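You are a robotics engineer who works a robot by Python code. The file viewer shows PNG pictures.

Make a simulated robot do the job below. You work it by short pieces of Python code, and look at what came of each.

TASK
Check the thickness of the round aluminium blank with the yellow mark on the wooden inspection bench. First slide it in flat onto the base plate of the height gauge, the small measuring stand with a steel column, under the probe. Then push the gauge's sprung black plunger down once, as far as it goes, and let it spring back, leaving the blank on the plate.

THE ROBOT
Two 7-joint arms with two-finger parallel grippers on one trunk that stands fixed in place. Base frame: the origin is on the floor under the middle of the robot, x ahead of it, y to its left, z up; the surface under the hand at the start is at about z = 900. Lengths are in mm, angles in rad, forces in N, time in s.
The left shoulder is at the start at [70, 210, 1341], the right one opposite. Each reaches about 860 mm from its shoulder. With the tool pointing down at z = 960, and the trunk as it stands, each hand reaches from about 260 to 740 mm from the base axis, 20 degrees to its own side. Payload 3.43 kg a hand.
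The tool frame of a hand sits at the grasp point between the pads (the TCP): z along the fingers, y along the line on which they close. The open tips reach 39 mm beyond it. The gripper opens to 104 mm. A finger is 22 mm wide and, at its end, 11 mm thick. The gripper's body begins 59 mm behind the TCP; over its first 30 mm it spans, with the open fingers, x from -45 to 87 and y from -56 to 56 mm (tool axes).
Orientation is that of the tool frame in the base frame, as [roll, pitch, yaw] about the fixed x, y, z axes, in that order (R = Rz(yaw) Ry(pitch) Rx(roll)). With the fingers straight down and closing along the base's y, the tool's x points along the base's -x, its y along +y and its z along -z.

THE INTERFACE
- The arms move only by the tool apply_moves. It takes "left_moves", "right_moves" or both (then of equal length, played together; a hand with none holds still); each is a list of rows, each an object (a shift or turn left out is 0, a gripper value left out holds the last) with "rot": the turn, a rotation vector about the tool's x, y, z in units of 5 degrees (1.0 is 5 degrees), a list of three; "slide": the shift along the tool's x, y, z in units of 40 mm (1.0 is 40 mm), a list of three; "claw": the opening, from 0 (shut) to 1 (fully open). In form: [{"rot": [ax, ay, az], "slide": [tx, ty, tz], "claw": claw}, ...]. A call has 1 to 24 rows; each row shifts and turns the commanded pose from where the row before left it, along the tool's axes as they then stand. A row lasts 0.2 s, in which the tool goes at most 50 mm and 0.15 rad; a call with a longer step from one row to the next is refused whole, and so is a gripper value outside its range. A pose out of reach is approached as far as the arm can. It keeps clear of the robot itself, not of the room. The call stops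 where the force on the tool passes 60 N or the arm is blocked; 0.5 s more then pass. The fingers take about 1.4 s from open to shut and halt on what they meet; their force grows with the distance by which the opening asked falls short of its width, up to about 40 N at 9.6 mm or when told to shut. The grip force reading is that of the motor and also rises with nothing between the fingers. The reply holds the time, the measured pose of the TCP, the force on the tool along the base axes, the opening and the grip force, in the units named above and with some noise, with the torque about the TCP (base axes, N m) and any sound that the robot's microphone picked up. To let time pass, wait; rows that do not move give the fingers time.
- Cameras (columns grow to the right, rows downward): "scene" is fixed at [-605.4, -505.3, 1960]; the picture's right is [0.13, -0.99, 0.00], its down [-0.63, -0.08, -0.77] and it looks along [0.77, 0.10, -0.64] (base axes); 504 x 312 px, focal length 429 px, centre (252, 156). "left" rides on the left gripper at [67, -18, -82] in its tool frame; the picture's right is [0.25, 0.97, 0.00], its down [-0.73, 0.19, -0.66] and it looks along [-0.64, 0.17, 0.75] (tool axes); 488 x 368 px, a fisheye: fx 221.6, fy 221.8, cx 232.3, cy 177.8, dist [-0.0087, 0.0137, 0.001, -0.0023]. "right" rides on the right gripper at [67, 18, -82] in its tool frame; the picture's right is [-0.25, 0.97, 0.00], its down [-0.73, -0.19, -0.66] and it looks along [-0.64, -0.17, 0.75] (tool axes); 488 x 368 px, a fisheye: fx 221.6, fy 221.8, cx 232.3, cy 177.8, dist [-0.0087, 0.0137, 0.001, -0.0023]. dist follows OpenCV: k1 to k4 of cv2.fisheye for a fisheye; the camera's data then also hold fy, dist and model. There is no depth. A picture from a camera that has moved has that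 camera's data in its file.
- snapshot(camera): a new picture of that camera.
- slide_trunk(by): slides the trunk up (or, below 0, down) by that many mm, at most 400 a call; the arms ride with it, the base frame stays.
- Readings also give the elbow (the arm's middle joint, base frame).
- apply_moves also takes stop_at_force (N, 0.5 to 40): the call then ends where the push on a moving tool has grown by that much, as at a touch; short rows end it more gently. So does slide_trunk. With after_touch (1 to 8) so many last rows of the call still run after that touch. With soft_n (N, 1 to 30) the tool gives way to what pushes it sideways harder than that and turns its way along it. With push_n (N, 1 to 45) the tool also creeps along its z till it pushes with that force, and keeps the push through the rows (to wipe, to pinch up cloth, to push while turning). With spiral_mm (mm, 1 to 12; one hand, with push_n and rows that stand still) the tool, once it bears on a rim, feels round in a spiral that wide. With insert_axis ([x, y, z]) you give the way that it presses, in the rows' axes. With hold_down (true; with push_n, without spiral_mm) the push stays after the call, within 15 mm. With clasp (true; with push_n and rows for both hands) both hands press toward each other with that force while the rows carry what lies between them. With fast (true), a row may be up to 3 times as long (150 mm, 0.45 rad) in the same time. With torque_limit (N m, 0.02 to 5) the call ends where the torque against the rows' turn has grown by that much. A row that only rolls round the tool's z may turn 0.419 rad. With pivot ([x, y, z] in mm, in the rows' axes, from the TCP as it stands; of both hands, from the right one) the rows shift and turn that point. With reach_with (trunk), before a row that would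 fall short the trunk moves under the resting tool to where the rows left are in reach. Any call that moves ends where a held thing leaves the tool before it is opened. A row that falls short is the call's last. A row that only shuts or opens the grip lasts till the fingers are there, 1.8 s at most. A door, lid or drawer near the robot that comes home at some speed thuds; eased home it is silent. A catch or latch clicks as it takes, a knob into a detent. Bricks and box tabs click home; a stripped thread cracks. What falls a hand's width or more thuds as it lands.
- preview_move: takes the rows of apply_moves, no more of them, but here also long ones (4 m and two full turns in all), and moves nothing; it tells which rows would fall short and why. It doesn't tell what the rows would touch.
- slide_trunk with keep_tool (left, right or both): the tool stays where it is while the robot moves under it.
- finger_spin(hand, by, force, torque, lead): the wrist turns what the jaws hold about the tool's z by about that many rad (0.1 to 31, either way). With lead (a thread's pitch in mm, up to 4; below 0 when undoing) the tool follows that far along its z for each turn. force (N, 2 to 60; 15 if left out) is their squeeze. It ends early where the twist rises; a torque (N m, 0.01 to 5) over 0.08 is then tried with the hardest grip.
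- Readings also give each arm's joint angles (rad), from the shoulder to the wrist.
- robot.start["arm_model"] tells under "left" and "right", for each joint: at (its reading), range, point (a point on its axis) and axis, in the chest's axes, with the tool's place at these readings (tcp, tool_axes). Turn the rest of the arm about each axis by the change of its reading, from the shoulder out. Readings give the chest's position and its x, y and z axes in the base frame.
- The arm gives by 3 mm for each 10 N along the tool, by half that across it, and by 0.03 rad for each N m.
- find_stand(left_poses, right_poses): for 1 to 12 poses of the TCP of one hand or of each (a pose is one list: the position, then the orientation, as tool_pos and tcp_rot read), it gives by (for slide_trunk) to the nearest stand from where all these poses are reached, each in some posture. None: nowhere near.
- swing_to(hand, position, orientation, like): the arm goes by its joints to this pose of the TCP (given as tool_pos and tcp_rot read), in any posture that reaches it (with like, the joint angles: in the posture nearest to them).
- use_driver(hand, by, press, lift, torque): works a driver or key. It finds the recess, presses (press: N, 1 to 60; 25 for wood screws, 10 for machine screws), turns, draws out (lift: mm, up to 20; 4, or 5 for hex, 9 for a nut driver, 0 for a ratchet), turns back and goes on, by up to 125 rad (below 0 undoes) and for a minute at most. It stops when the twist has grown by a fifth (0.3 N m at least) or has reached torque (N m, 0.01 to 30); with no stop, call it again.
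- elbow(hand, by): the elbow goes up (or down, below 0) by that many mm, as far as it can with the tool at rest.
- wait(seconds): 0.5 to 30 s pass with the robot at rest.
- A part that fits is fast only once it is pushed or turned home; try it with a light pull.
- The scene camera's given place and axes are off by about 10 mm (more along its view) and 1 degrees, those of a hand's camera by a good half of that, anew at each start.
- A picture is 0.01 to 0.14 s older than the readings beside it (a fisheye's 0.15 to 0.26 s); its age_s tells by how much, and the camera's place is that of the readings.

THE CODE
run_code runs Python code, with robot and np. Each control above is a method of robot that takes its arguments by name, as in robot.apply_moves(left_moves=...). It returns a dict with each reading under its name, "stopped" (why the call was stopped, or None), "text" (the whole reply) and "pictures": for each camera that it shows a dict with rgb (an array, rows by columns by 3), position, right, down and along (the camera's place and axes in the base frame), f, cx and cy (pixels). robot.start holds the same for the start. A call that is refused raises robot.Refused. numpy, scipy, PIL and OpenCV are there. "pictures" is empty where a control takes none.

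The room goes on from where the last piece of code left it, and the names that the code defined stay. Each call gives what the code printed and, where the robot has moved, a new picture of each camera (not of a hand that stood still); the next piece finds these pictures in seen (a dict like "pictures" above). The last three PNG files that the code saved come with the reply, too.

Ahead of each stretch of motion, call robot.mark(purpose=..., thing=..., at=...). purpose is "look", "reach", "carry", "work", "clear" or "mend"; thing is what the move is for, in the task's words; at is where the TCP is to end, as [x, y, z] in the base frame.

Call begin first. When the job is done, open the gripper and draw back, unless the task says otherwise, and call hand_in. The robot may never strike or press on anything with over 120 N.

Request:
begin()

```text
The code runs in /workdir/runs/start0.
time_s: 0.0
left_tool_pos: [377.4, -19.4, 1413.6]
left_tcp_rot: [3.141, -0.003, 3.142]
left_wrist_force: [-1.7, -0.8, -0.1]
left_wrist_torque: [0.04, 0.01, 0.03]
left_gripper_width: 103.8
left_grip_force: 0.0
left_joint angles: [2.833, 0.023, -2.119, 1.712, -0.782, 1.175, -2.885]
left_elbow: [189.1, 192.0, 1678.2]
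right_tool_pos: [323.7, -387.2, 1395.5]
right_tcp_rot: [-3.141, -0.002, -3.141]
right_wrist_force: [0.4, -0.3, -0.3]
right_wrist_torque: [0.05, 0.02, -0.05]
right_gripper_width: 104.3
right_grip_force: 0.1
right_joint angles: [0.101, 2.56, 0.197, 1.969, -1.318, 1.007, 2.161]
right_elbow: [68.7, -401.0, 1644.6]
trunk travel left (down, up): [-836.0, 104.0]
chest position: [3.4, -2.0, 1340.3]
chest axes: [[1.0, 0.0, -0.0023], [0.0, 1.0, 0.0016], [0.0023, -0.0016, 1.0]]
at 0 s; pictures: scene, right, left
```

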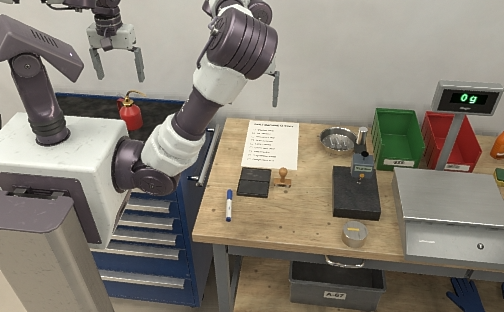

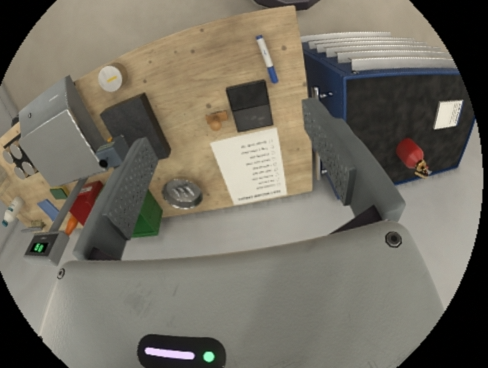

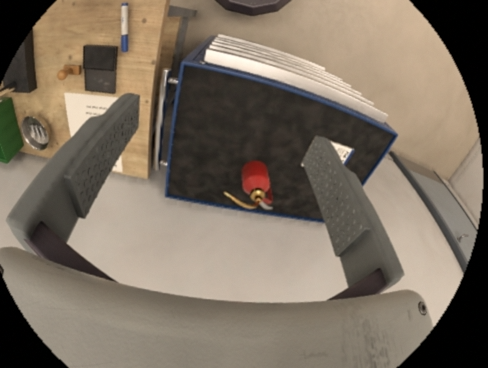

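```python
from PIL import Image
import cv2
S=robot.start
print(S.keys())
for k,p in S['pictures'].items():
    print(k,{a:(b if a!='rgb' else b.shape) for a,b in p.items()})
print(S['arm_model'])
def crop(p,box,sc,name):
    im=Image.fromarray(p['rgb'] if isinstance(p,dict) else p).crop(box)
    im=im.resize((im.width*sc,im.height*sc),Image.BICUBIC); im.save(name)
crop(S['pictures']['scene'],(300,100,420,260),7,'a.png')
crop(S['pictures']['right'],(60,45,200,200),7,'b.png')
crop(S['pictures']['scene'],(0,0,504,312),3,'c.png')
```

```text
dict_keys(['stopped', 'text', 'time_s', 'left_tool_pos', 'left_tcp_rot', 'left_wrist_force', 'left_wrist_torque', 'left_gripper_width', 'left_grip_force', 'left_joint angles', 'left_elbow', 'right_tool_pos', 'right_tcp_rot', 'right_wrist_force', 'right_wrist_torque', 'right_gripper_width', 'right_grip_force', 'right_joint angles', 'right_elbow', 'trunk travel left (down, up)', 'chest position', 'chest axes', 'pictures', 'arm_model'])
scene {'position': array([-605.4, -505.3, 1960. ]), 'right': array([ 0.1285, -0.9917,  0.    ]), 'down': array([-0.6309, -0.0818, -0.7715]), 'along': array([ 0.7651,  0.0992, -0.6362]), 'f': 428.6, 'cx': 252.0, 'cy': 156.0, 'age_s': 0.101, 'rgb': (312, 504, 3)}
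right {'position': array([ 255.6, -370.5, 1478.9]), 'right': array([2.521e-01, 9.677e-01, 9.000e-04]), 'down': array([ 0.7297, -0.1907,  0.6565]), 'along': array([ 0.6355, -0.1649, -0.7542]), 'f': 221.6, 'cx': 232.3, 'cy': 177.8, 'fy': 221.8, 'dist': array([-0.0087,  0.0137,  0.001 , -0.0023]), 'model': 'fisheye', 'age_s': 0.182, 'rgb': (368, 488, 3)}
left {'position': array([ 309.5,  -38.6, 1495. ]), 'right': array([-2.55e-01,  9.67e-01,  4.00e-04]), 'down': array([0.7304, 0.1922, 0.6555]), 'along': array([ 0.6337,  0.1674, -0.7552]), 'f': 221.6, 'cx': 232.3, 'cy': 177.8, 'fy': 221.8, 'dist': array([-0.0087,  0.0137,  0.001 , -0.0023]), 'model': 'fisheye', 'age_s': 0.225, 'rgb': (368, 488, 3)}
{'left': {'at': [2.83215, 0.02286, -2.11918, 1.71147, -0.78278, 1.17513, -2.88538], 'range': [[-1.15192, 2.96706], [-0.40143, 2.56563], [-2.56563, 2.56563], [0.03491, 2.51327], [-1.46608, 1.46608], [-2.00713, 2.00713], [-3.00197, 3.00197]], 'point': [[67.0, 141.0, 0.2], [67.0, 211.7, 0.1], [99.2, 214.3, 101.6], [189.5, 194.4, 334.3], [302.4, 2.3, 302.1], [370.1, -15.5, 273.1], [370.3, -15.6, 218.1]], 'axis': [[0.0, -1.0, 0.0016], [-0.9532, 0.0005, 0.3023], [-0.3022, -0.0243, -0.9529], [0.8098, 0.5208, -0.2701], [-0.3697, 0.0955, -0.9242], [0.2529, 0.9675, -0.0012], [-0.0034, 0.0021, 1.0]], 'slides': [False, False, False, False, False, False, False], 'tcp': [370.8, -15.9, 73.7], 'tool_axes': [[-1.0, -0.0005, -0.0034], [-0.0005, 1.0, -0.0021], [0.0034, -0.0021, -1.0]]}, 'right': {'at': [0.10175, 2.55987, 0.19652, 1.96873, -1.31755, 1.00671, 2.16142], 'range': [[-1.15192, 2.96706], [-0.40143, 2.56563], [-2.56563, 2.56563], [0.03491, 2.51327], [-1.46608, 1.46608], [-2.00713, 2.00713], [-3.00197, 3.00197]], 'point': [[67.0, -136.7, 0.6], [67.0, -207.4, 0.7], [57.7, -265.8, 89.4], [65.4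, -397.1, 302.5], [280.2, -329.5, 299.0], [316.0, -382.7, 258.8], [316.3, -382.8, 203.8]], 'axis': [[0.0, -1.0, 0.0016], [-0.9946, -0.0002, -0.1037], [-0.0867, -0.5481, 0.8319], [-0.2501, 0.8203, 0.5144], [0.2938, -0.442, 0.8476], [0.8305, 0.557, 0.0026], [0.0047, -0.0024, -1.0]], 'slides': [False, False, False, False, False, False, False], 'tcp': [317.0, -383.2, 59.4], 'tool_axes': [[-1.0, 0.0, -0.0047], [0.0, 1.0, -0.0024], [0.0047, -0.0024, -1.0]]}}
at 0 s; pictures: a.png, b.png, c.png
```

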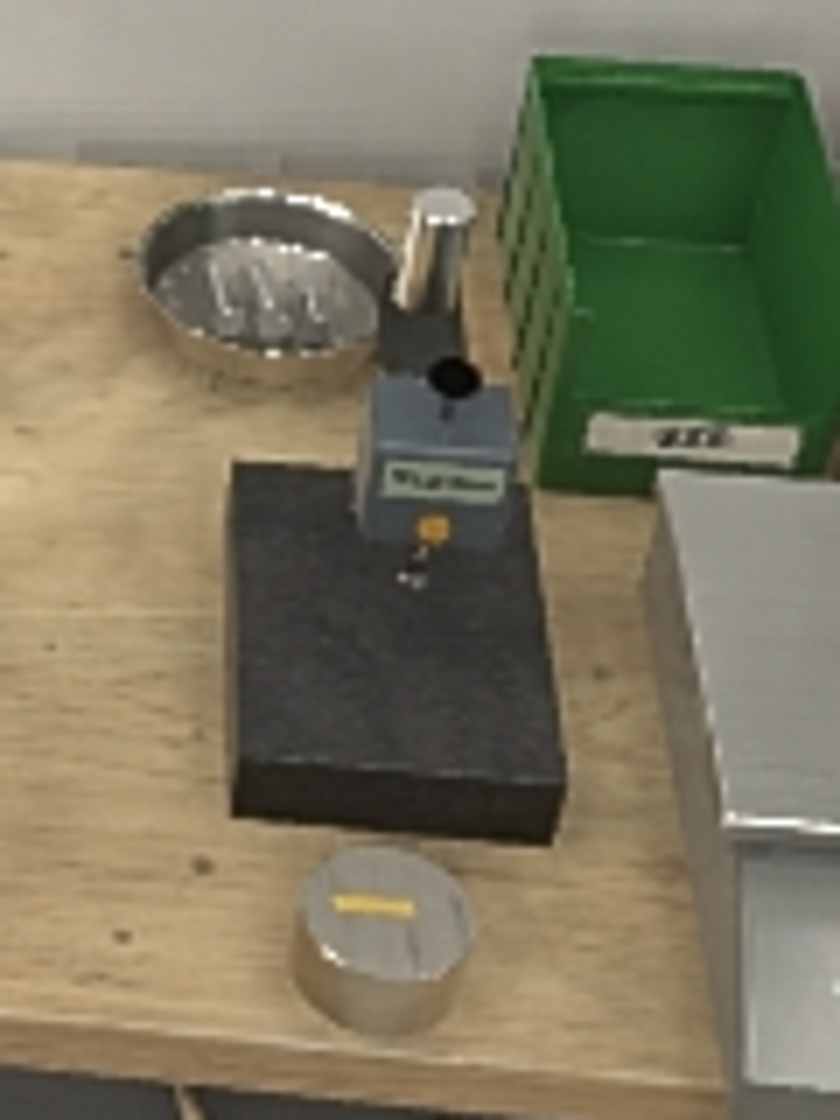

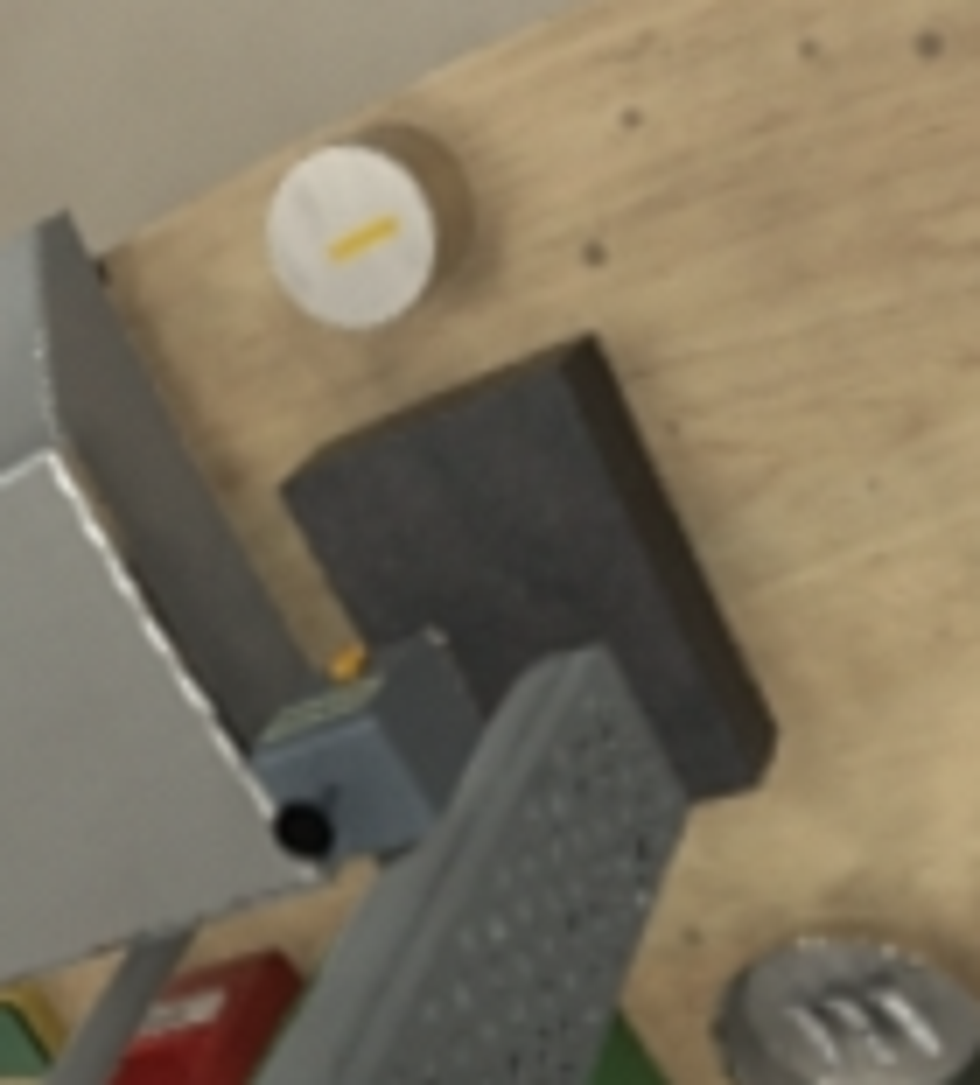

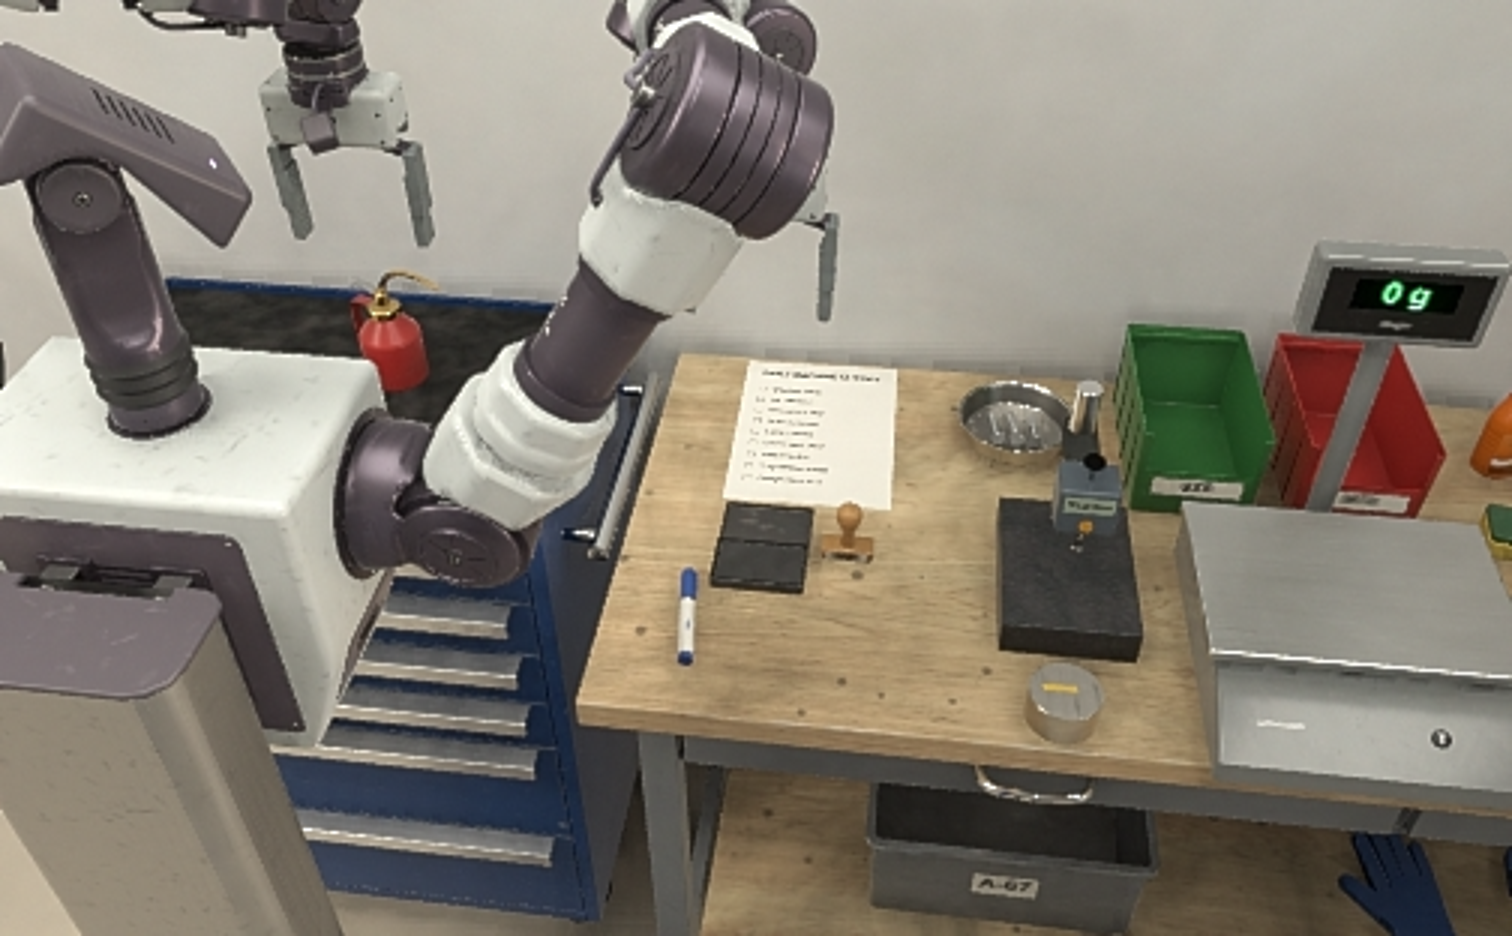

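```python
from scipy.spatial.transform import Rotation as Rot
np.set_printoptions(precision=2,suppress=True,linewidth=150)
def avg(cam,n=6):
    ps=[robot.snapshot(camera=cam)['pictures'][cam] for _ in range(n)]
    p=dict(ps[-1]); p['rgb']=np.mean([q['rgb'].astype(float) for q in ps],0).round().astype(np.uint8)
    for k in ('position','right','down','along'): p[k]=np.mean([q[k] for q in ps],0)
    return p
def Rc(p): return np.array([p['right'],p['down'],p['along']]).T
def ray(p,u,v):
    if p.get('model')=='fisheye':
        x=(u-p['cx'])/p['f']; y=(v-p['cy'])/p['fy']; td=np.hypot(x,y); t=td
        k=p['dist']
        for _ in range(20): t=td/(1+k[0]*t**2+k[1]*t**4+k[2]*t**6+k[3]*t**8)
        d=np.array([x/max(td,1e-9)*np.sin(t),y/max(td,1e-9)*np.sin(t),np.cos(t)])
    else:
        d=np.array([(u-p['cx'])/p['f'],(v-p['cy'])/p['f'],1.])
    d=Rc(p)@d
    return np.array(p['position'],float),d/np.linalg.norm(d)
def proj(p,X):
    X=np.atleast_2d(X); c=(X-p['position'])@np.linalg.inv(Rc(p)).T
    if p.get('model')=='fisheye':
        r=np.hypot(c[:,0],c[:,1]); t=np.arctan2(r,c[:,2]); k=p['dist']
        td=t*(1+k[0]*t**2+k[1]*t**4+k[2]*t**6+k[3]*t**8)
        return np.c_[p['cx']+p['f']*td*c[:,0]/r,p['cy']+p['fy']*td*c[:,1]/r]
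    return np.c_[p['cx']+p['f']*c[:,0]/c[:,2],p['cy']+p['f']*c[:,1]/c[:,2]]
def onz(p,u,v,z):
    o,d=ray(p,u,v); return o+d*(z-o[2])/d[2]
def tri(*rs):
    A=np.zeros((3,3));b=np.zeros(3)
    for o,d in rs:
        M=np.eye(3)-np.outer(d,d);A+=M;b+=M@o
    X=np.linalg.solve(A,b)
    return X,[round(float(np.linalg.norm(np.cross(X-o,d))),1) for o,d in rs]
s0=avg('scene');r0=avg('right');l0=avg('left')
sa=lambda x,y:(300+x/7-0.5,100+y/7-0.5)
rb=lambda x,y:(60+x/7-0.5,45+y/7-0.5)
for n,a,b in [('blank top',(389,912),(352,236)),('mark',(374,906),(364,239)),('plateFL top',(234,757),(558,345)),('plateFL bot',(233,815),(595,333)),('plateFR top',(565,782),(281,490)),('plunger',(455,377),(303,829)),('button',(433,528),(345,665)),('tip',(412,579),(436,636)),('knot1',(202,866),(594,253)),('knot2',(123,937),(631,119)),('plateBLtop',(232,463),(757,788))]:
    print(n,*tri(ray(s0,*sa(*a)),ray(r0,*rb(*b))))
crop(s0,(325,115,395,255),9,'a.png')
crop(r0,(0,45,200,260),5,'b.png')
```

```text
blank top [ 288.22 -703.83  959.03] [1.3, 1.3]
mark [ 290.94 -698.18  959.76] [0.4, 0.4]
plateFL top [ 356.78 -635.99  974.82] [1.9, 1.9]
plateFL bot [ 366.43 -642.31  928.09] [0.6, 0.6]
plateFR top [ 367.93 -784.54  966.54] [2.0, 2.0]
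plunger [ 434.01 -711.59 1137.77] [4.2, 4.2]
button [ 410.06 -711.86 1073.79] [2.2, 2.2]
tip [ 432.27 -711.4  1021.66] [3.2, 3.2]
knot1 [ 336.26 -629.11  925.67] [0.5, 0.5]
knot2 [ 293.11 -595.05  922.32] [1.4, 1.4]
plateBLtop [ 553.95 -638.13  981.37] [1.1, 1.1]
at 0 s; pictures: a.png, b.png
```

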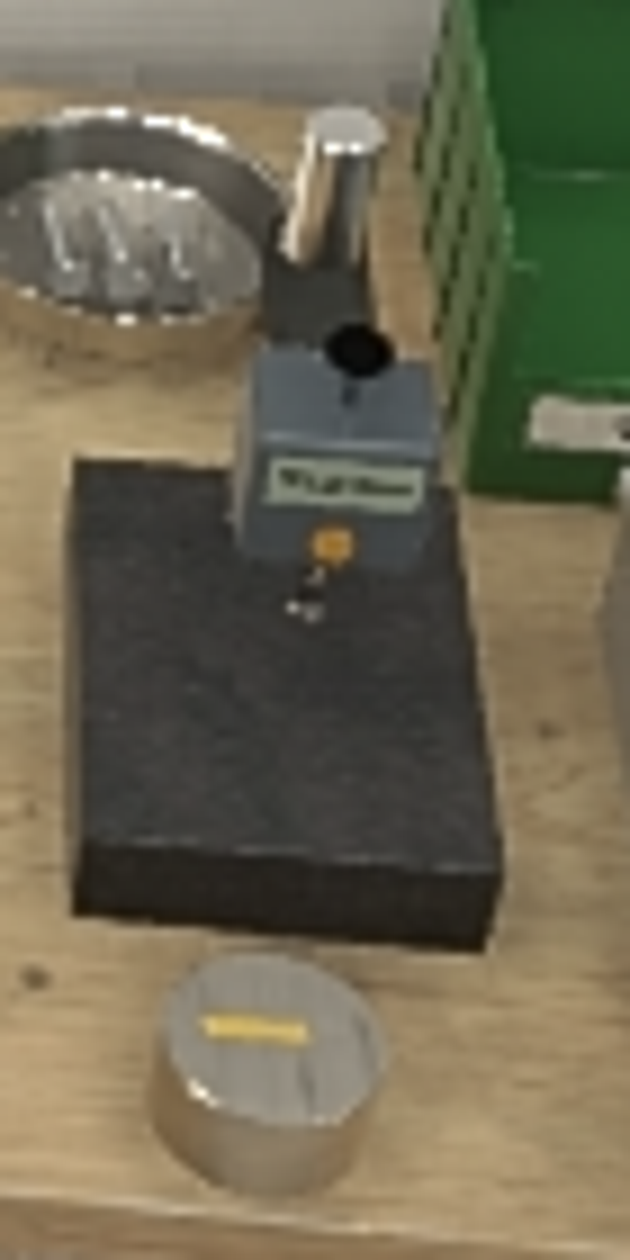

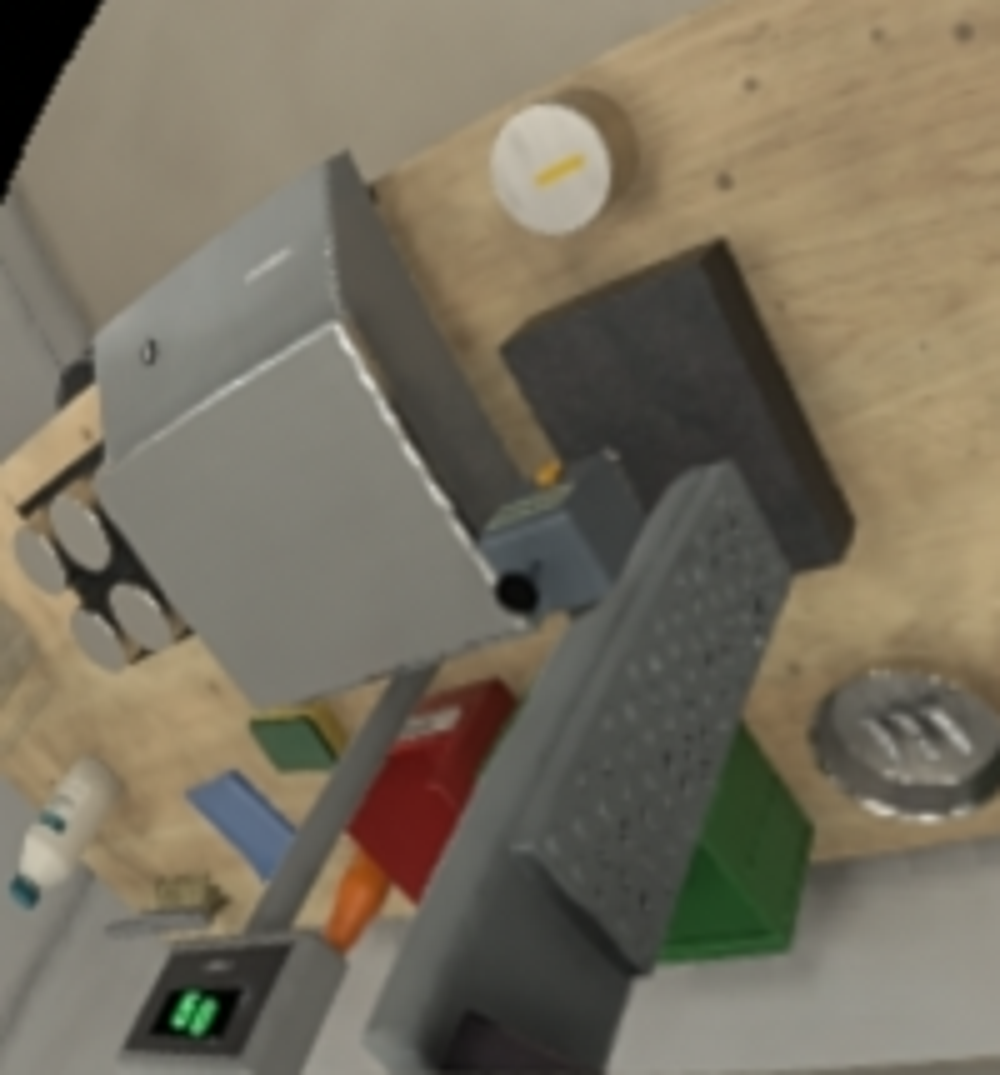

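```python
def Rtool(tilt,yaw=0):
    R0=np.diag([-1.,1,-1])
    return Rot.from_euler('z',yaw,degrees=True).as_matrix()@Rot.from_euler('y',-tilt,degrees=True).as_matrix()@R0
def rpy(R): return list(Rot.from_matrix(R).as_euler('xyz'))
def Rm(e): return Rot.from_euler('xyz',e).as_matrix()
print(Rtool(60))
def rows_from(p,R,poses,claws=None):
    rows=[]
    for i,(q,Q) in enumerate(poses):
        r={'slide':[float(x) for x in R.T@(np.array(q)-p)/40],'rot':[float(x) for x in Rot.from_matrix(R.T@Q).as_rotvec(degrees=True)/5]}
        if claws is not None and claws[i] is not None: r['claw']=float(claws[i])
        rows.append(r);p=np.array(q,float);R=Q
    return rows
P0=np.array(S['right_tool_pos']);R0=Rm(S['right_tcp_rot'])
for tilt,yaw in [(60,0),(55,0),(60,-10),(60,-20),(55,-20)]:
    R=Rtool(tilt,yaw)
    poses=[([230,-704,1000],R),([263,-704,940],R),([263,-704,990],R),([408,-711,980],R),([330,-711,1020],R),([434,-711,1200],Rtool(0,yaw)),([434,-711,1150],Rtool(0,yaw))]
    print(tilt,yaw,robot.find_stand(right_poses=[list(map(float,p))+rpy(Q) for p,Q in poses])['text'])
    print(robot.preview_move(right_moves=rows_from(P0,R0,poses))['text'])
```

```text
[[-0.5   0.    0.87]
 [ 0.    1.    0.  ]
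 [-0.87  0.   -0.5 ]]
60 0 by: 0.0
right hand would fall short: row 6, 7 (row 6: joint 3, 5 at its end (1 is at the shoulder); short by 29.0 mm and 0.157 rad; another posture of the arm reaches the last pose; with reach_with the robot looks for a place from which the rows are in reach)
55 0 by: 0.0
right hand would fall short: row 6, 7 (row 6: joint 3, 5 at its end (1 is at the shoulder); short by 30.0 mm and 0.14 rad; another posture of the arm reaches the last pose; with reach_with the robot looks for a place from which the rows are in reach)
60 -10 by: 0.0
right hand would fall short: row 6, 7 (row 6: joint 3, 5 at its end (1 is at the shoulder); short by 27.0 mm and 0.14 rad; another posture of the arm reaches the last pose; with reach_with the robot looks for a place from which the rows are in reach)
60 -20 by: 0.0
right hand would fall short: row 6, 7 (row 6: joint 3, 5 at its end (1 is at the shoulder); short by 24.0 mm and 0.122 rad; another posture of the arm reaches the last pose; with reach_with the robot looks for a place from which the rows are in reach)
55 -20 by: 0.0
right hand would fall short: row 6, 7 (row 6: joint 3, 5 at its end (1 is at the shoulder); short by 20.0 mm and 0.122 rad; another posture of the arm reaches the last pose; with reach_with the robot looks for a place from which the rows are in reach)
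at 0 s; pictures: scene
```

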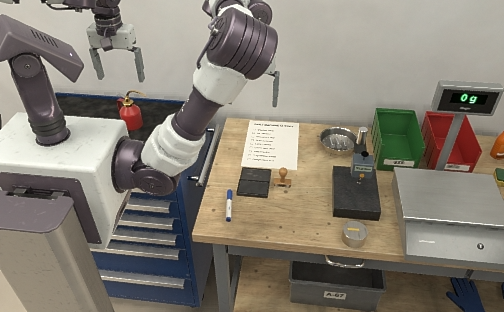

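```python
crop(l0,(0,0,200,200),5,'a.png')
crop(r0,(150,0,350,220),5,'b.png')
crop(s0,(180,105,360,260),6,'c.png')
```

```text
at 0 s; pictures: a.png, b.png, c.png
```

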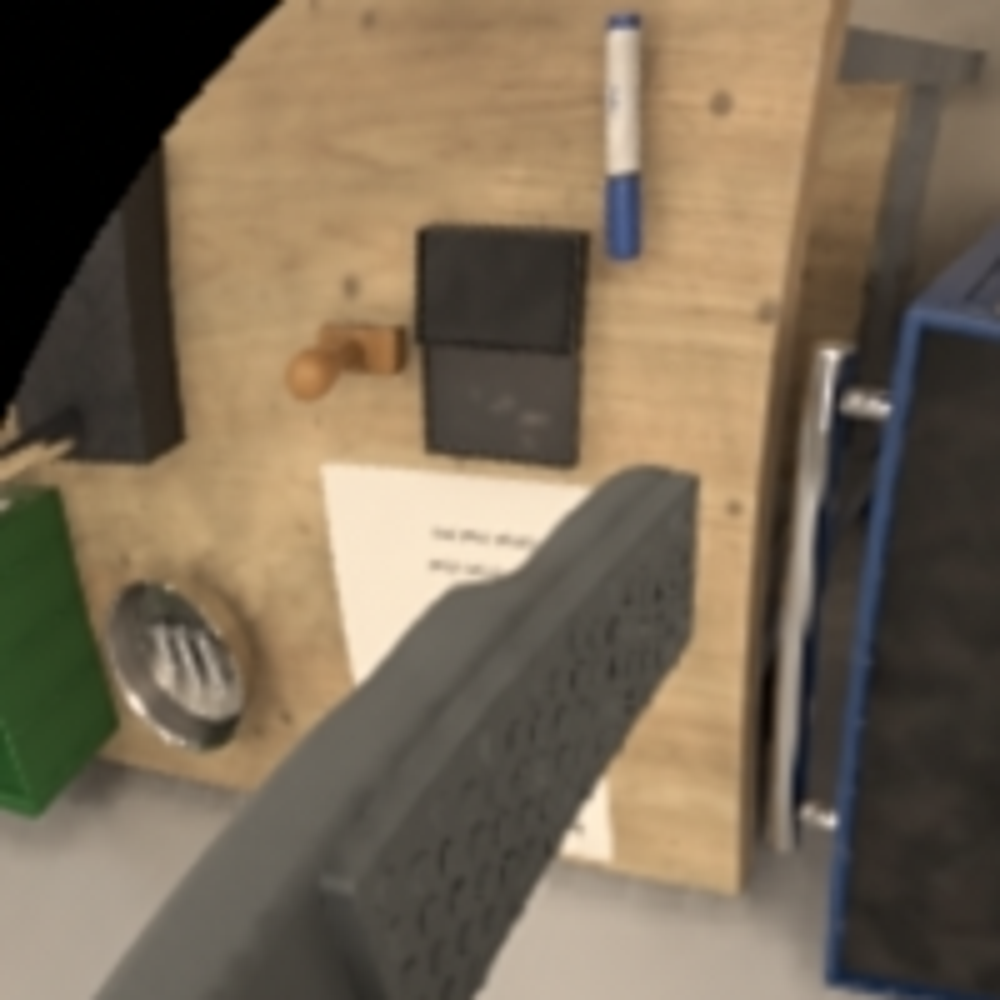

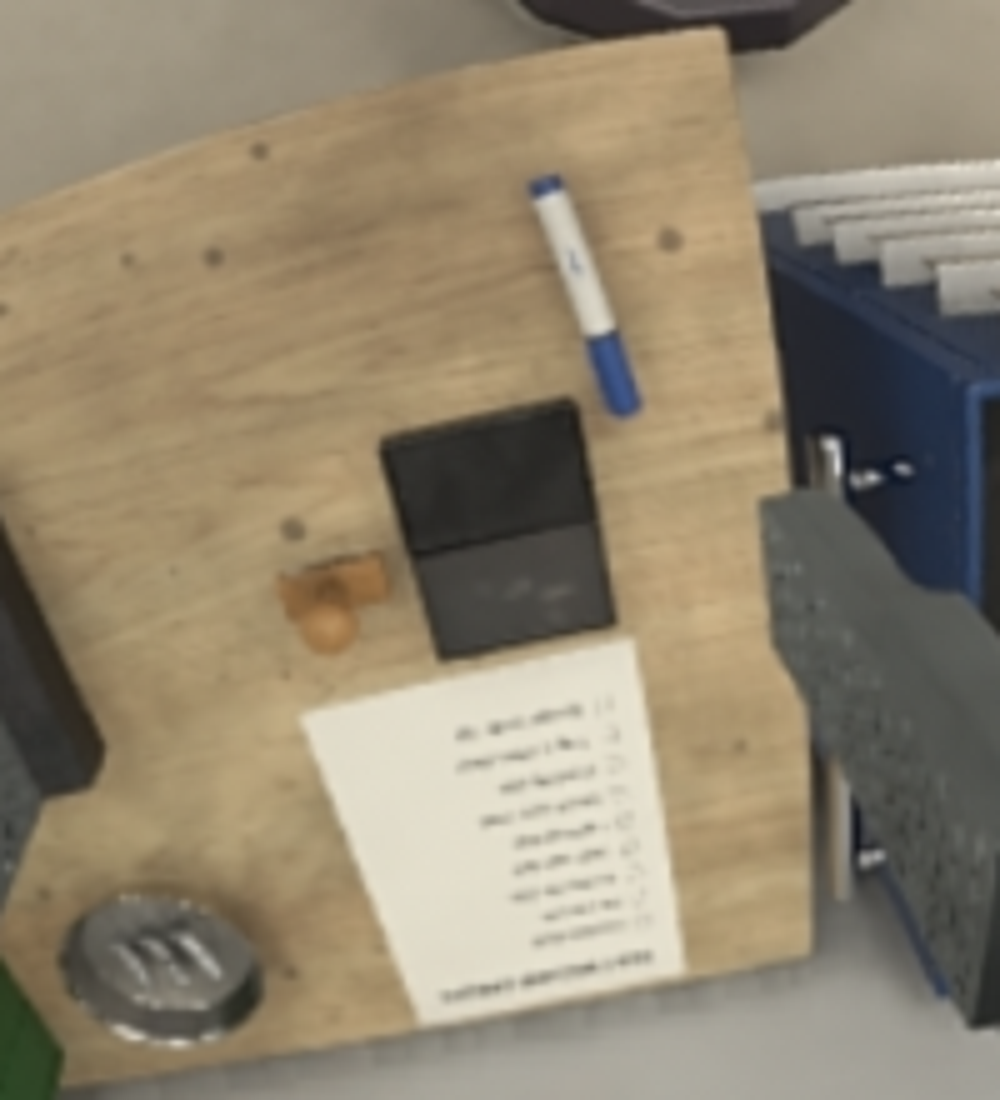

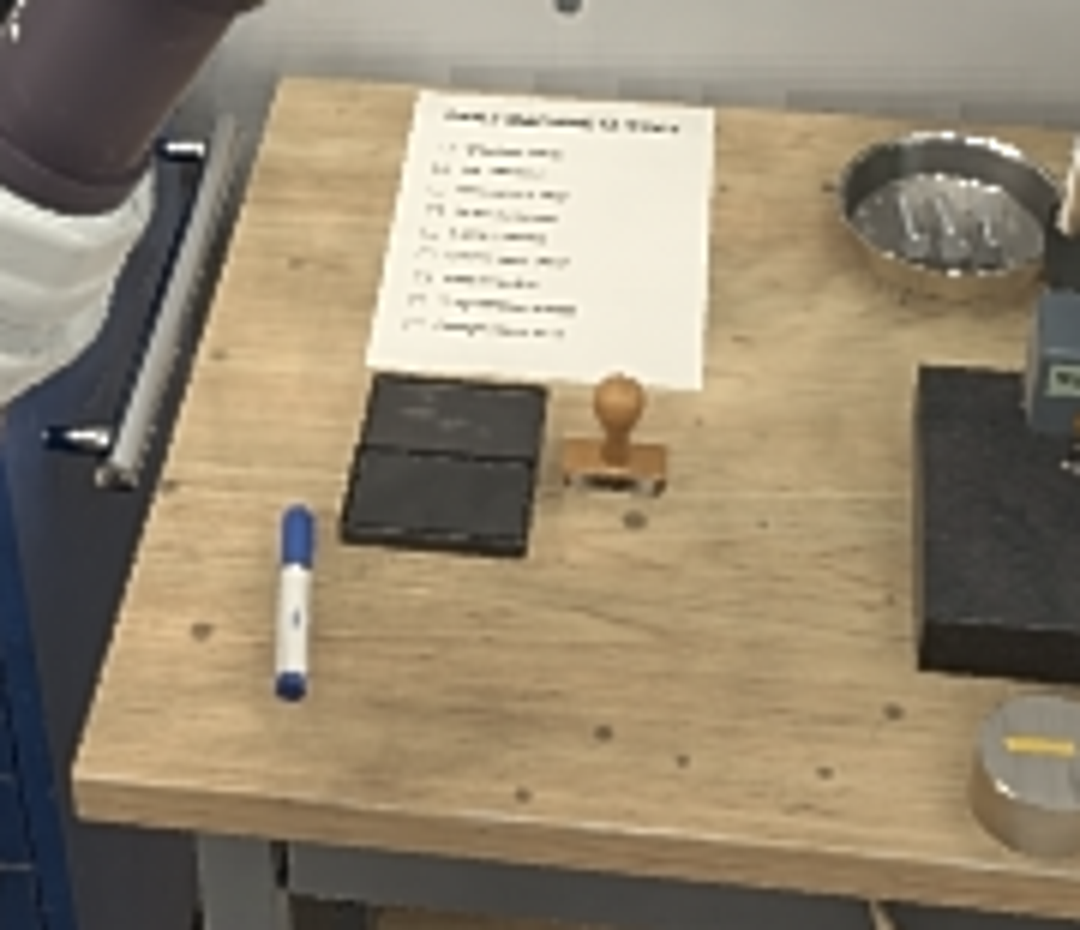

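```python
la=lambda x,y:(x/5-0.5,y/5-0.5)
rc=lambda x,y:(150+x/5-0.5,y/5-0.5)
sc=lambda x,y:(180+x/6-0.5,105+y/6-0.5)
rd=lambda x,y:(x/5-0.5,45+y/5-0.5)
s3=lambda x,y:(x/3-0.5,y/3-0.5)
obs={
'kA':{'l0':la(721,103),'r0':rc(670,240),'s0':sc(201,631)},
'kB':{'l0':la(351,287),'r0':rc(293,529),'s0':sc(634,520)},
'kC':{'l0':la(367,20),'r0':rc(213,257),'s0':sc(603,733)},
'kD':{'l0':la(734,508),'r0':rc(739,746),'s0':sc(296,263)},
'kE':{'l0':la(766,311),'r0':rc(771,422),'s0':sc(171,486)},
'kF':{'r0':rc(260,151),'s0':sc(522,796)},
'kG':{'r0':rc(128,261),'s0':sc(682,761)},
'k1':{'r0':rb(594,253),'s0':sa(202,866)},
'k2':{'r0':rb(631,119),'s0':sa(123,937)},
'kpaper':{'l0':la(321,464),'r0':rc(299,716),'s0':sc(702,389)},
'kcornerB':{'l0':la(740,893),'r0':rc(810,954),'s0':sc(283,77)},
'kcornerF':{'r0':rc(724,28),'s0':sc(73,772)},
}
V={'l0':l0,'r0':r0,'s0':s0}
for n,o in obs.items():
    print(n,[ (a+b,tri(ray(V[a],*o[a]),ray(V[b],*o[b]))) for a,b in (('l0','r0'),('r0','s0'),('l0','s0')) if a in o and b in o])
print('scale top FL',tri(ray(r0,*rd(338,326)),ray(s0,*s3(1210,652))))
print('scale front bottom',tri(ray(r0,*rd(348,153)),ray(s0,*s3(1217,762))))
print('edge',[onz(r0,*rd(*q),915) for q in [(380,180),(560,80),(700,8)]])
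print('blank rim',[onz(r0,*rb(*q),955) for q in [(268,236),(436,236),(348,144),(356,328)]])
for tilt,yaw in [(0,0),(10,0),(20,0),(30,0),(45,0),(60,0),(20,-30),(10,-45),(0,-45)]:
    R=Rtool(58,0)
    poses=[([230,-704,1000],R),([263,-704,950],R),([263,-704,1000],R),([408,-711,990],R),([330,-711,1020],R),([434,-711,1200],Rtool(tilt,yaw)),([434,-711,1150],Rtool(tilt,yaw))]
    print(tilt,yaw,robot.preview_move(right_moves=rows_from(P0,R0,poses)))
```

```text
kA [('l0r0', (array([ 351.41, -262.53,  903.29]), [2.8, 2.8])), ('r0s0', (array([ 350.96, -258.61,  920.18]), [7.4, 7.4])), ('l0s0', (array([ 346.82, -252.83,  925.89]), [0.6, 0.6]))]
kB [('l0r0', (array([ 463.29, -492.07,  913.74]), [0.7, 0.7])), ('r0s0', (array([ 452.57, -484.38,  938.26]), [2.3, 2.3])), ('l0s0', (array([ 460.63, -481.72,  928.26]), [0.7, 0.7]))]
kC [('l0r0', (array([ 304.12, -484.06,  918.97]), [1.8, 1.8])), ('r0s0', (array([ 304.45, -480.05,  924.28]), [3.4, 3.4])), ('l0s0', (array([ 302.03, -477.39,  926.05]), [0.7, 0.7]))]
kD [('l0r0', (array([ 625.47, -250.86,  903.52]), [42.9, 42.9])), ('r0s0', (array([ 634.2 , -265.64,  957.36]), [8.8, 8.8])), ('l0s0', (array([ 579.63, -237.65,  968.75]), [36.7, 36.7]))]
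kE [('l0r0', (array([ 464.35, -222.18,  896.36]), [1.4, 1.4])), ('r0s0', (array([ 455.32, -221.17,  926.38]), [8.5, 8.5])), ('l0s0', (array([ 455.12, -212.5 ,  927.84]), [0.4, 0.4]))]
kF [('r0s0', (array([ 260.22, -442.47,  919.82]), [4.0, 4.0]))]
kG [('r0s0', (array([ 292.6 , -521.91,  921.96]), [2.8, 2.8]))]
k1 [('r0s0', (array([ 336.26, -629.11,  925.67]), [0.5, 0.5]))]
k2 [('r0s0', (array([ 293.11, -595.05,  922.32]), [1.4, 1.4]))]
kpaper [('l0r0', (array([ 582.41, -526.76,  912.  ]), [2.0, 2.0])), ('r0s0', (array([ 559.5 , -515.7 ,  947.16]), [0.9, 0.9])), ('l0s0', (array([ 577.41, -514.55,  929.44]), [1.3, 1.3]))]
kcornerB [('l0r0', (array([ 899.53, -216.43,  887.16]), [3.0, 3.0])), ('r0s0', (array([ 777.26, -234.89,  997.05]), [10.0, 10.0])), ('l0s0', (array([ 861.1 , -205.68,  935.59]), [3.8, 3.8]))]
kcornerF [('r0s0', (array([ 248.13, -210.22,  913.89]), [7.0, 7.0]))]
scale top FL (array([ 302.63, -834.17, 1019.41]), [1.0, 1.0])
scale front bottom (array([ 223.15, -841.66,  945.21]), [6.7, 6.7])
edge [array([ 244.59, -846.41,  915.  ]), array([ 246.46, -701.82,  915.  ]), array([ 244.42, -609.65,  915.  ])]
blank rim [array([ 272.37, -739.58,  955.  ]), array([ 302.23, -671.99,  955.  ]), array([ 255.2 , -689.96,  955.  ]), array([ 321.51, -721.33,  955.  ])]
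0 0 {'stopped': None, 'text': 'right hand would fall short: row 6, 7 (row 6: joint 3, 5 at its end (1 is at the shoulder); short by 31.0 mm and 0.157 rad; another posture of the arm reaches the last pose; with reach_with the robot looks for a place from which the rows are in reach)', 'right hand would fall short': 'row 6, 7 (row 6: joint 3, 5 at its end (1 is at the shoulder); short by 31.0 mm and 0.157 rad; another posture of the arm reaches the last pose; with reach_with the robot looks for a place from which the rows are in reach)', 'pictures': {}}
10 0 {'stopped': None, 'text': 'right hand would fall short: row 6 (row 6: joint 3, 5 at its end (1 is at the shoulder); short by 9.0 mm and 0.035 rad; another posture of the arm reaches the last pose; with reach_with the robot looks for a place from which the rows are in reach)', 'right hand would fall short': 'row 6 (row 6: joint 3, 5 at its end (1 is at the shoulder); short by 9.0 mm and 0.035 rad; another posture of the arm reaches the last pose; with reach_with the robot looks for a place from which the rows are in reach)', 'pictures': {}}
20 0 {'stopped': None, 'text': 'every row is in reach', 'every row is in reach': '', 'pictures': {}}
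30 0 {'stopped': None, 'text': 'every row is in reach', 'every row is in reach': '', 'pictures': {}}
45 0 {'stopped': None, 'text': 'every row is in reach', 'every row is in reach': '', 'pictures': {}}
60 0 {'stopped': None, 'text': 'every row is in reach', 'every row is in reach': '', 'pictures': {}}
20 -30 {'stopped': None, 'text': 'every row is in reach', 'every row is in reach': '', 'pictures': {}}
10 -45 {'stopped': None, 'text': 'every row is in reach', 'every row is in reach': '', 'pictures': {}}
0 -45 {'stopped': None, 'text': 'right hand would fall short: row 6, 7 (row 6: joint 3, 5 at its end (1 is at the shoulder); short by 22.0 mm and 0.14 rad; another posture of the arm reaches the last pose; with reach_with the robot looks for a place from which the rows are in reach)', 'right hand would fall short': 'row 6, 7 (row 6: joint 3, 5 at its end (1 is at the shoulder); short by 22.0 mm and 0.14 rad; another posture of the arm reaches the last pose; with reach_with the robot looks for a place from which the rows are in reach)', 'pictures': {}}
at 0 s; pictures: scene
```

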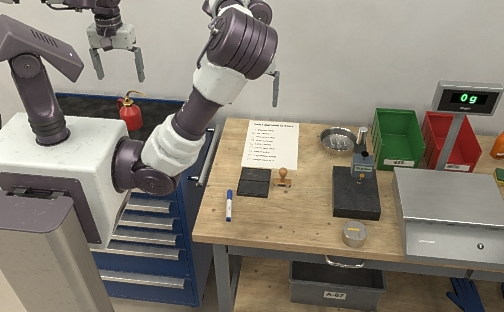

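```python
from scipy.interpolate import CubicSpline, PchipInterpolator
from PIL import ImageDraw
del obs['kD']
last=S
def cur(r=None):
    r=r or last
    return np.array(r['right_tool_pos'],float),Rm(r['right_tcp_rot'])
camT=R0.T@(r0['position']-P0); camR=R0.T@Rc(r0)
print(camT,camR.T)
def virt(p,R):
    q=dict(r0); q['position']=np.array(p)+R@camT; M=R@camR
    q['right'],q['down'],q['along']=M.T; return q
pts={'bl':[288,-706,950],'FL':[362,-640,960],'FR':[362,-790,960],'pl':[436,-714,1130],'tip':[436,-714,1012],'bt':[410,-714,1066]}
ims=[]
for p,t in [([250,-600,1160],25),([205,-705,1015],55),([263,-705,945],58)]:
    im=Image.fromarray(r0['rgb']).copy();d=ImageDraw.Draw(im)
    for n,X in pts.items():
        u,v=proj(virt(p,Rtool(t)),np.array(X,float))[0]; d.ellipse([u-3,v-3,u+3,v+3],fill='red');d.text((u+4,v),n,fill='cyan')
    ims.append(np.array(im))
Image.fromarray(np.hstack(ims)).save('a.png')
def path(keys,n,ease=True):
    # keys: rows of x,y,z,tilt,yaw
    K=np.array(keys,float); d=np.sqrt((np.diff(K[:,:3],axis=0)**2).sum(1)+((np.diff(K[:,3:],axis=0)*3)**2).sum(1))
    s=np.r_[0,np.cumsum(d)]/d.sum(); f=PchipInterpolator(s,K)
    t=np.arange(1,n+1)/n
    if ease: t=0.35*t+0.65*(0.5-0.5*np.cos(np.pi*t))
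    return [(k[:3],Rtool(k[3],k[4])) for k in f(t)]
pa=path([[*P0,0,0],[250,-600,1160,25,0]],11)
rows=rows_from(P0,R0,pa)
print([round(np.linalg.norm(r['slide'])*40) for r in rows])
print(robot.preview_move(right_moves=rows)['text'])
```

```text
[ 68.26  16.69 -83.27] [[-0.25  0.97 -0.  ]
 [-0.73 -0.19 -0.66]
 [-0.64 -0.16  0.75]]
[15, 23, 30, 36, 39, 41, 39, 36, 30, 23, 15]
every row is in reach
at 0 s; pictures: scene, a.png
```

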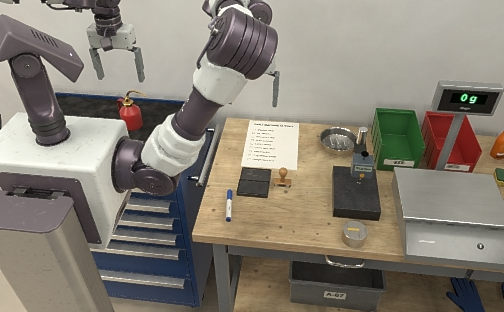

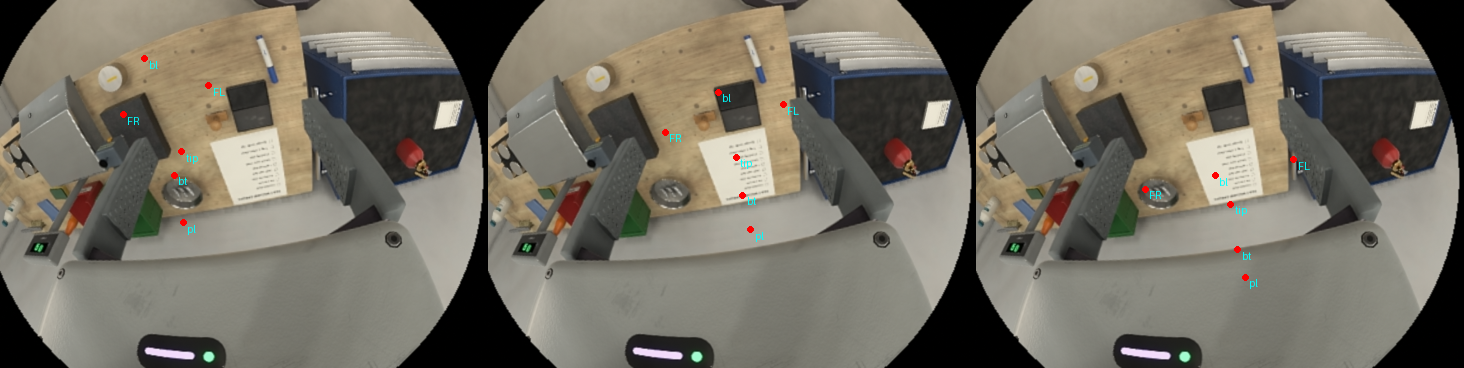

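```python
robot.mark(purpose='reach',thing='round aluminium blank with the yellow mark',at=[263,-705,945])
last=robot.apply_moves(right_moves=rows)
print(last['text'])
r1=avg('right');s1=avg('scene'); st1=last
crop(r1,(90,10,290,260),5,'a.png')
```

```text
time_s: 3.4
left_tool_pos: [376.9, -19.4, 1413.6]
left_tcp_rot: [3.141, -0.003, 3.142]
left_wrist_force: [-0.6, 0.7, 0.3]
left_wrist_torque: [0.01, 0.02, 0.04]
left_gripper_width: 103.8
left_grip_force: 0.0
left_joint angles: [2.831, 0.024, -2.122, 1.712, -0.782, 1.175, -2.889]
left_elbow: [195.0, 193.0, 1675.5]
right_tool_pos: [248.9, -600.2, 1162.2]
right_tcp_rot: [3.139, 0.435, 3.136]
right_wrist_force: [-0.3, 0.5, 0.6]
right_wrist_torque: [0.01, 0.02, 0.02]
right_gripper_width: 104.3
right_grip_force: 0.1
right_joint angles: [0.983, 2.206, -1.187, 2.011, -0.873, 0.272, 1.599]
right_elbow: [-81.8, -511.7, 1452.9]
right joints allow a turn about the tool's z of: [1.396, -4.712]
trunk travel left (down, up): [-836.0, 104.0]
chest position: [2.7, -3.8, 1341.8]
chest axes: [[1.0, 0.0, -0.0014], [0.0, 1.0, 0.0025], [0.0014, -0.0025, 1.0]]
at 3 s; pictures: scene, right, a.png
```

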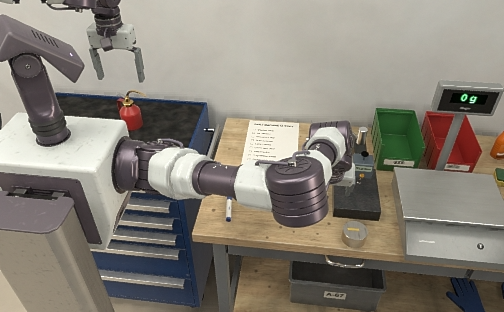

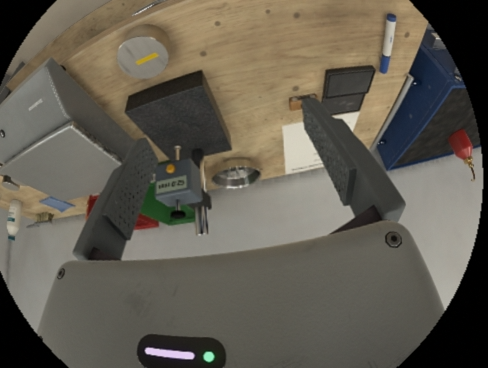

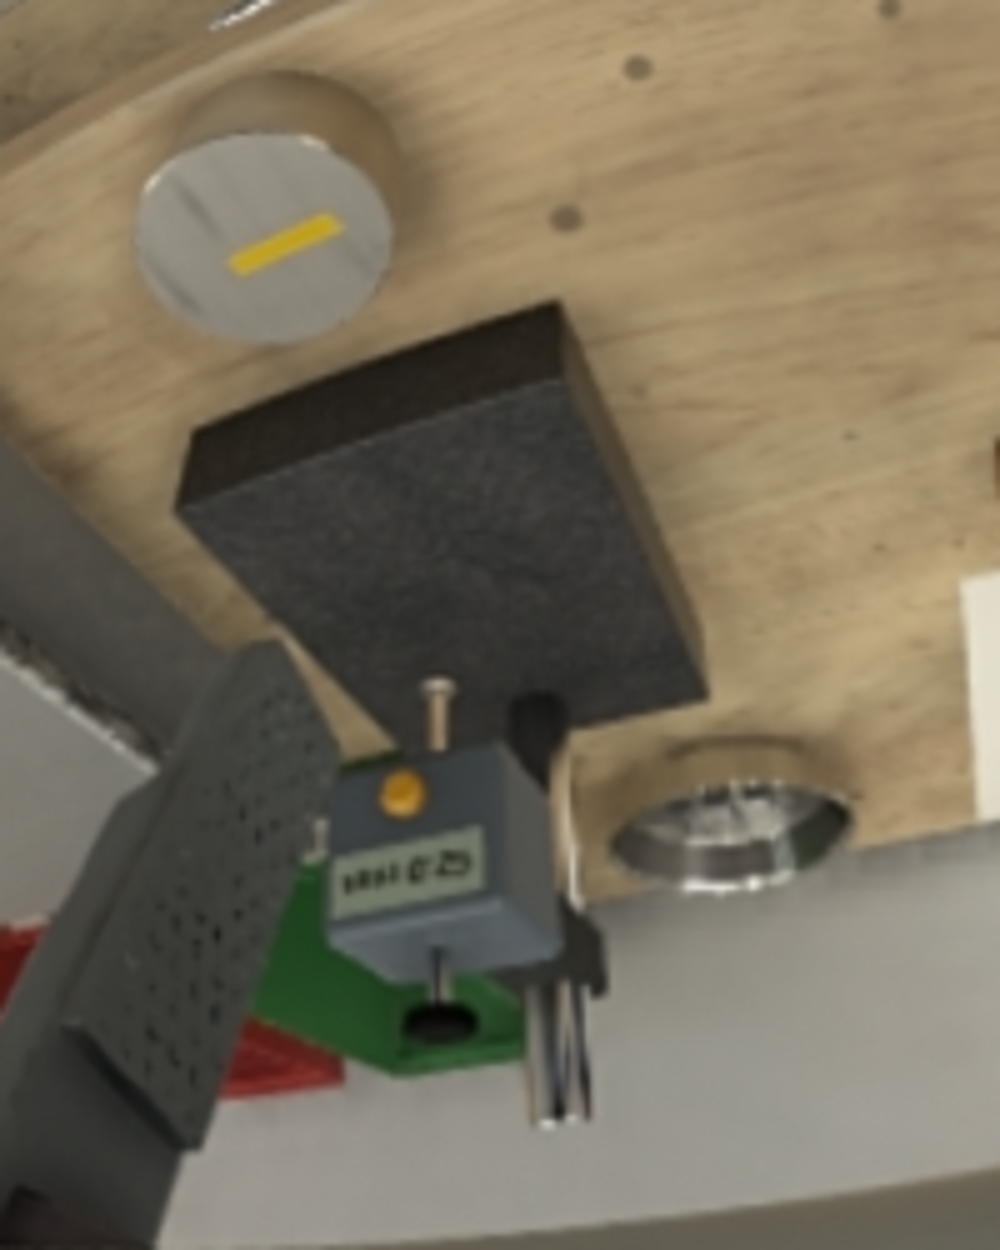

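```python
ra=lambda x,y:(90+x/5-0.5,10+y/5-0.5)
V['r1']=r1
obs['k1']['r1']=ra(566,218);obs['k2']['r1']=ra(637,68);obs['kG']['r1']=ra(890,8)
obs['kpaper']['r1']=ra(960,579)
obs['mark']={'s0':sa(374,906),'r0':rb(364,239),'r1':ra(286,244)}
obs['FLt']={'s0':sa(234,757),'r0':rb(558,345),'r1':ra(564,376)}
obs['FLb']={'s0':sa(233,815),'r0':rb(595,333),'r1':ra(558,299)}
obs['FRt']={'s0':sa(565,782),'r0':rb(281,490),'r1':ra(175,513)}
obs['FRb']={'s0':sa(553,845),'r1':ra(193,431)}
obs['BLt']={'s0':sa(232,463),'r0':rb(757,788),'r1':ra(710,698),'l0':la(146,463)}
obs['pl']={'s0':sa(455,377),'r0':rb(303,829),'r1':ra(441,1023)}
obs['bt']={'s0':sa(433,528),'r0':rb(345,665),'r1':ra(402,793)}
obs['tip']={'s0':sa(412,579),'r1':ra(438,687)}
for n,o in obs.items():
    if 'r1' in o: print(n,[ (a+b,tri(ray(V[a],*o[a]),ray(V[b],*o[b]))) for a,b in (('r0','r1'),('s0','r1')) if a in o and b in o])
im=Image.fromarray(r1['rgb']).crop((145,135,225,240)).rotate(180);im.resize((im.width*10,im.height*10),Image.BICUBIC).save('a.png')
```

```text
kG [('r0r1', (array([ 295.27, -530.49,  902.54]), [0.6, 0.6])), ('s0r1', (array([ 295.8 , -525.65,  910.88]), [7.2, 7.2]))]
k1 [('r0r1', (array([ 339.61, -639.58,  904.62]), [0.1, 0.1])), ('s0r1', (array([ 302.9 , -626.34,  963.12]), [2.2, 2.2]))]
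k2 [('r0r1', (array([ 295.03, -603.7 ,  905.3 ]), [0.4, 0.4])), ('s0r1', (array([ 281.62, -597.29,  934.6 ]), [4.5, 4.5]))]
kpaper [('r0r1', (array([ 589.01, -530.45,  896.67]), [0.1, 0.1])), ('s0r1', (array([ 726.51, -515.36,  799.72]), [1.5, 1.5]))]
mark [('r0r1', (array([ 291.39, -705.16,  946.4 ]), [0.9, 0.9])), ('s0r1', (array([ 279.99, -694.97,  970.15]), [2.0, 2.0]))]
FLt [('r0r1', (array([ 360.92, -647.18,  954.16]), [2.2, 2.2])), ('s0r1', (array([ 294.84, -628.08, 1038.21]), [1.4, 1.4]))]
FLb [('r0r1', (array([ 370.87, -653.38,  903.48]), [0.4, 0.4])), ('s0r1', (array([ 313.48, -634.76,  984.28]), [0.6, 0.6]))]
FRt [('r0r1', (array([ 371.56, -799.05,  943.79]), [1.1, 1.1])), ('s0r1', (array([ 359.53, -783.13,  967.95]), [6.7, 6.7]))]
FRb [('s0r1', (array([ 358.3 , -784.23,  929.26]), [6.0, 6.0]))]
BLt [('r0r1', (array([ 575.77, -656.7 ,  942.39]), [1.2, 1.2])), ('s0r1', (array([ 637.3 , -657.38,  907.12]), [9.5, 9.5]))]
pl [('r0r1', (array([ 441.47, -726.38, 1115.91]), [1.2, 1.2])), ('s0r1', (array([ 459.08, -725.53, 1115.02]), [8.8, 8.8]))]
bt [('r0r1', (array([ 416.97, -726.66, 1050.55]), [1.7, 1.7])), ('s0r1', (array([ 422.21, -720.85, 1055.19]), [8.9, 8.9]))]
tip [('s0r1', (array([ 439.6 , -718.8 , 1007.77]), [8.5, 8.5]))]
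at 3 s; pictures: a.png
```

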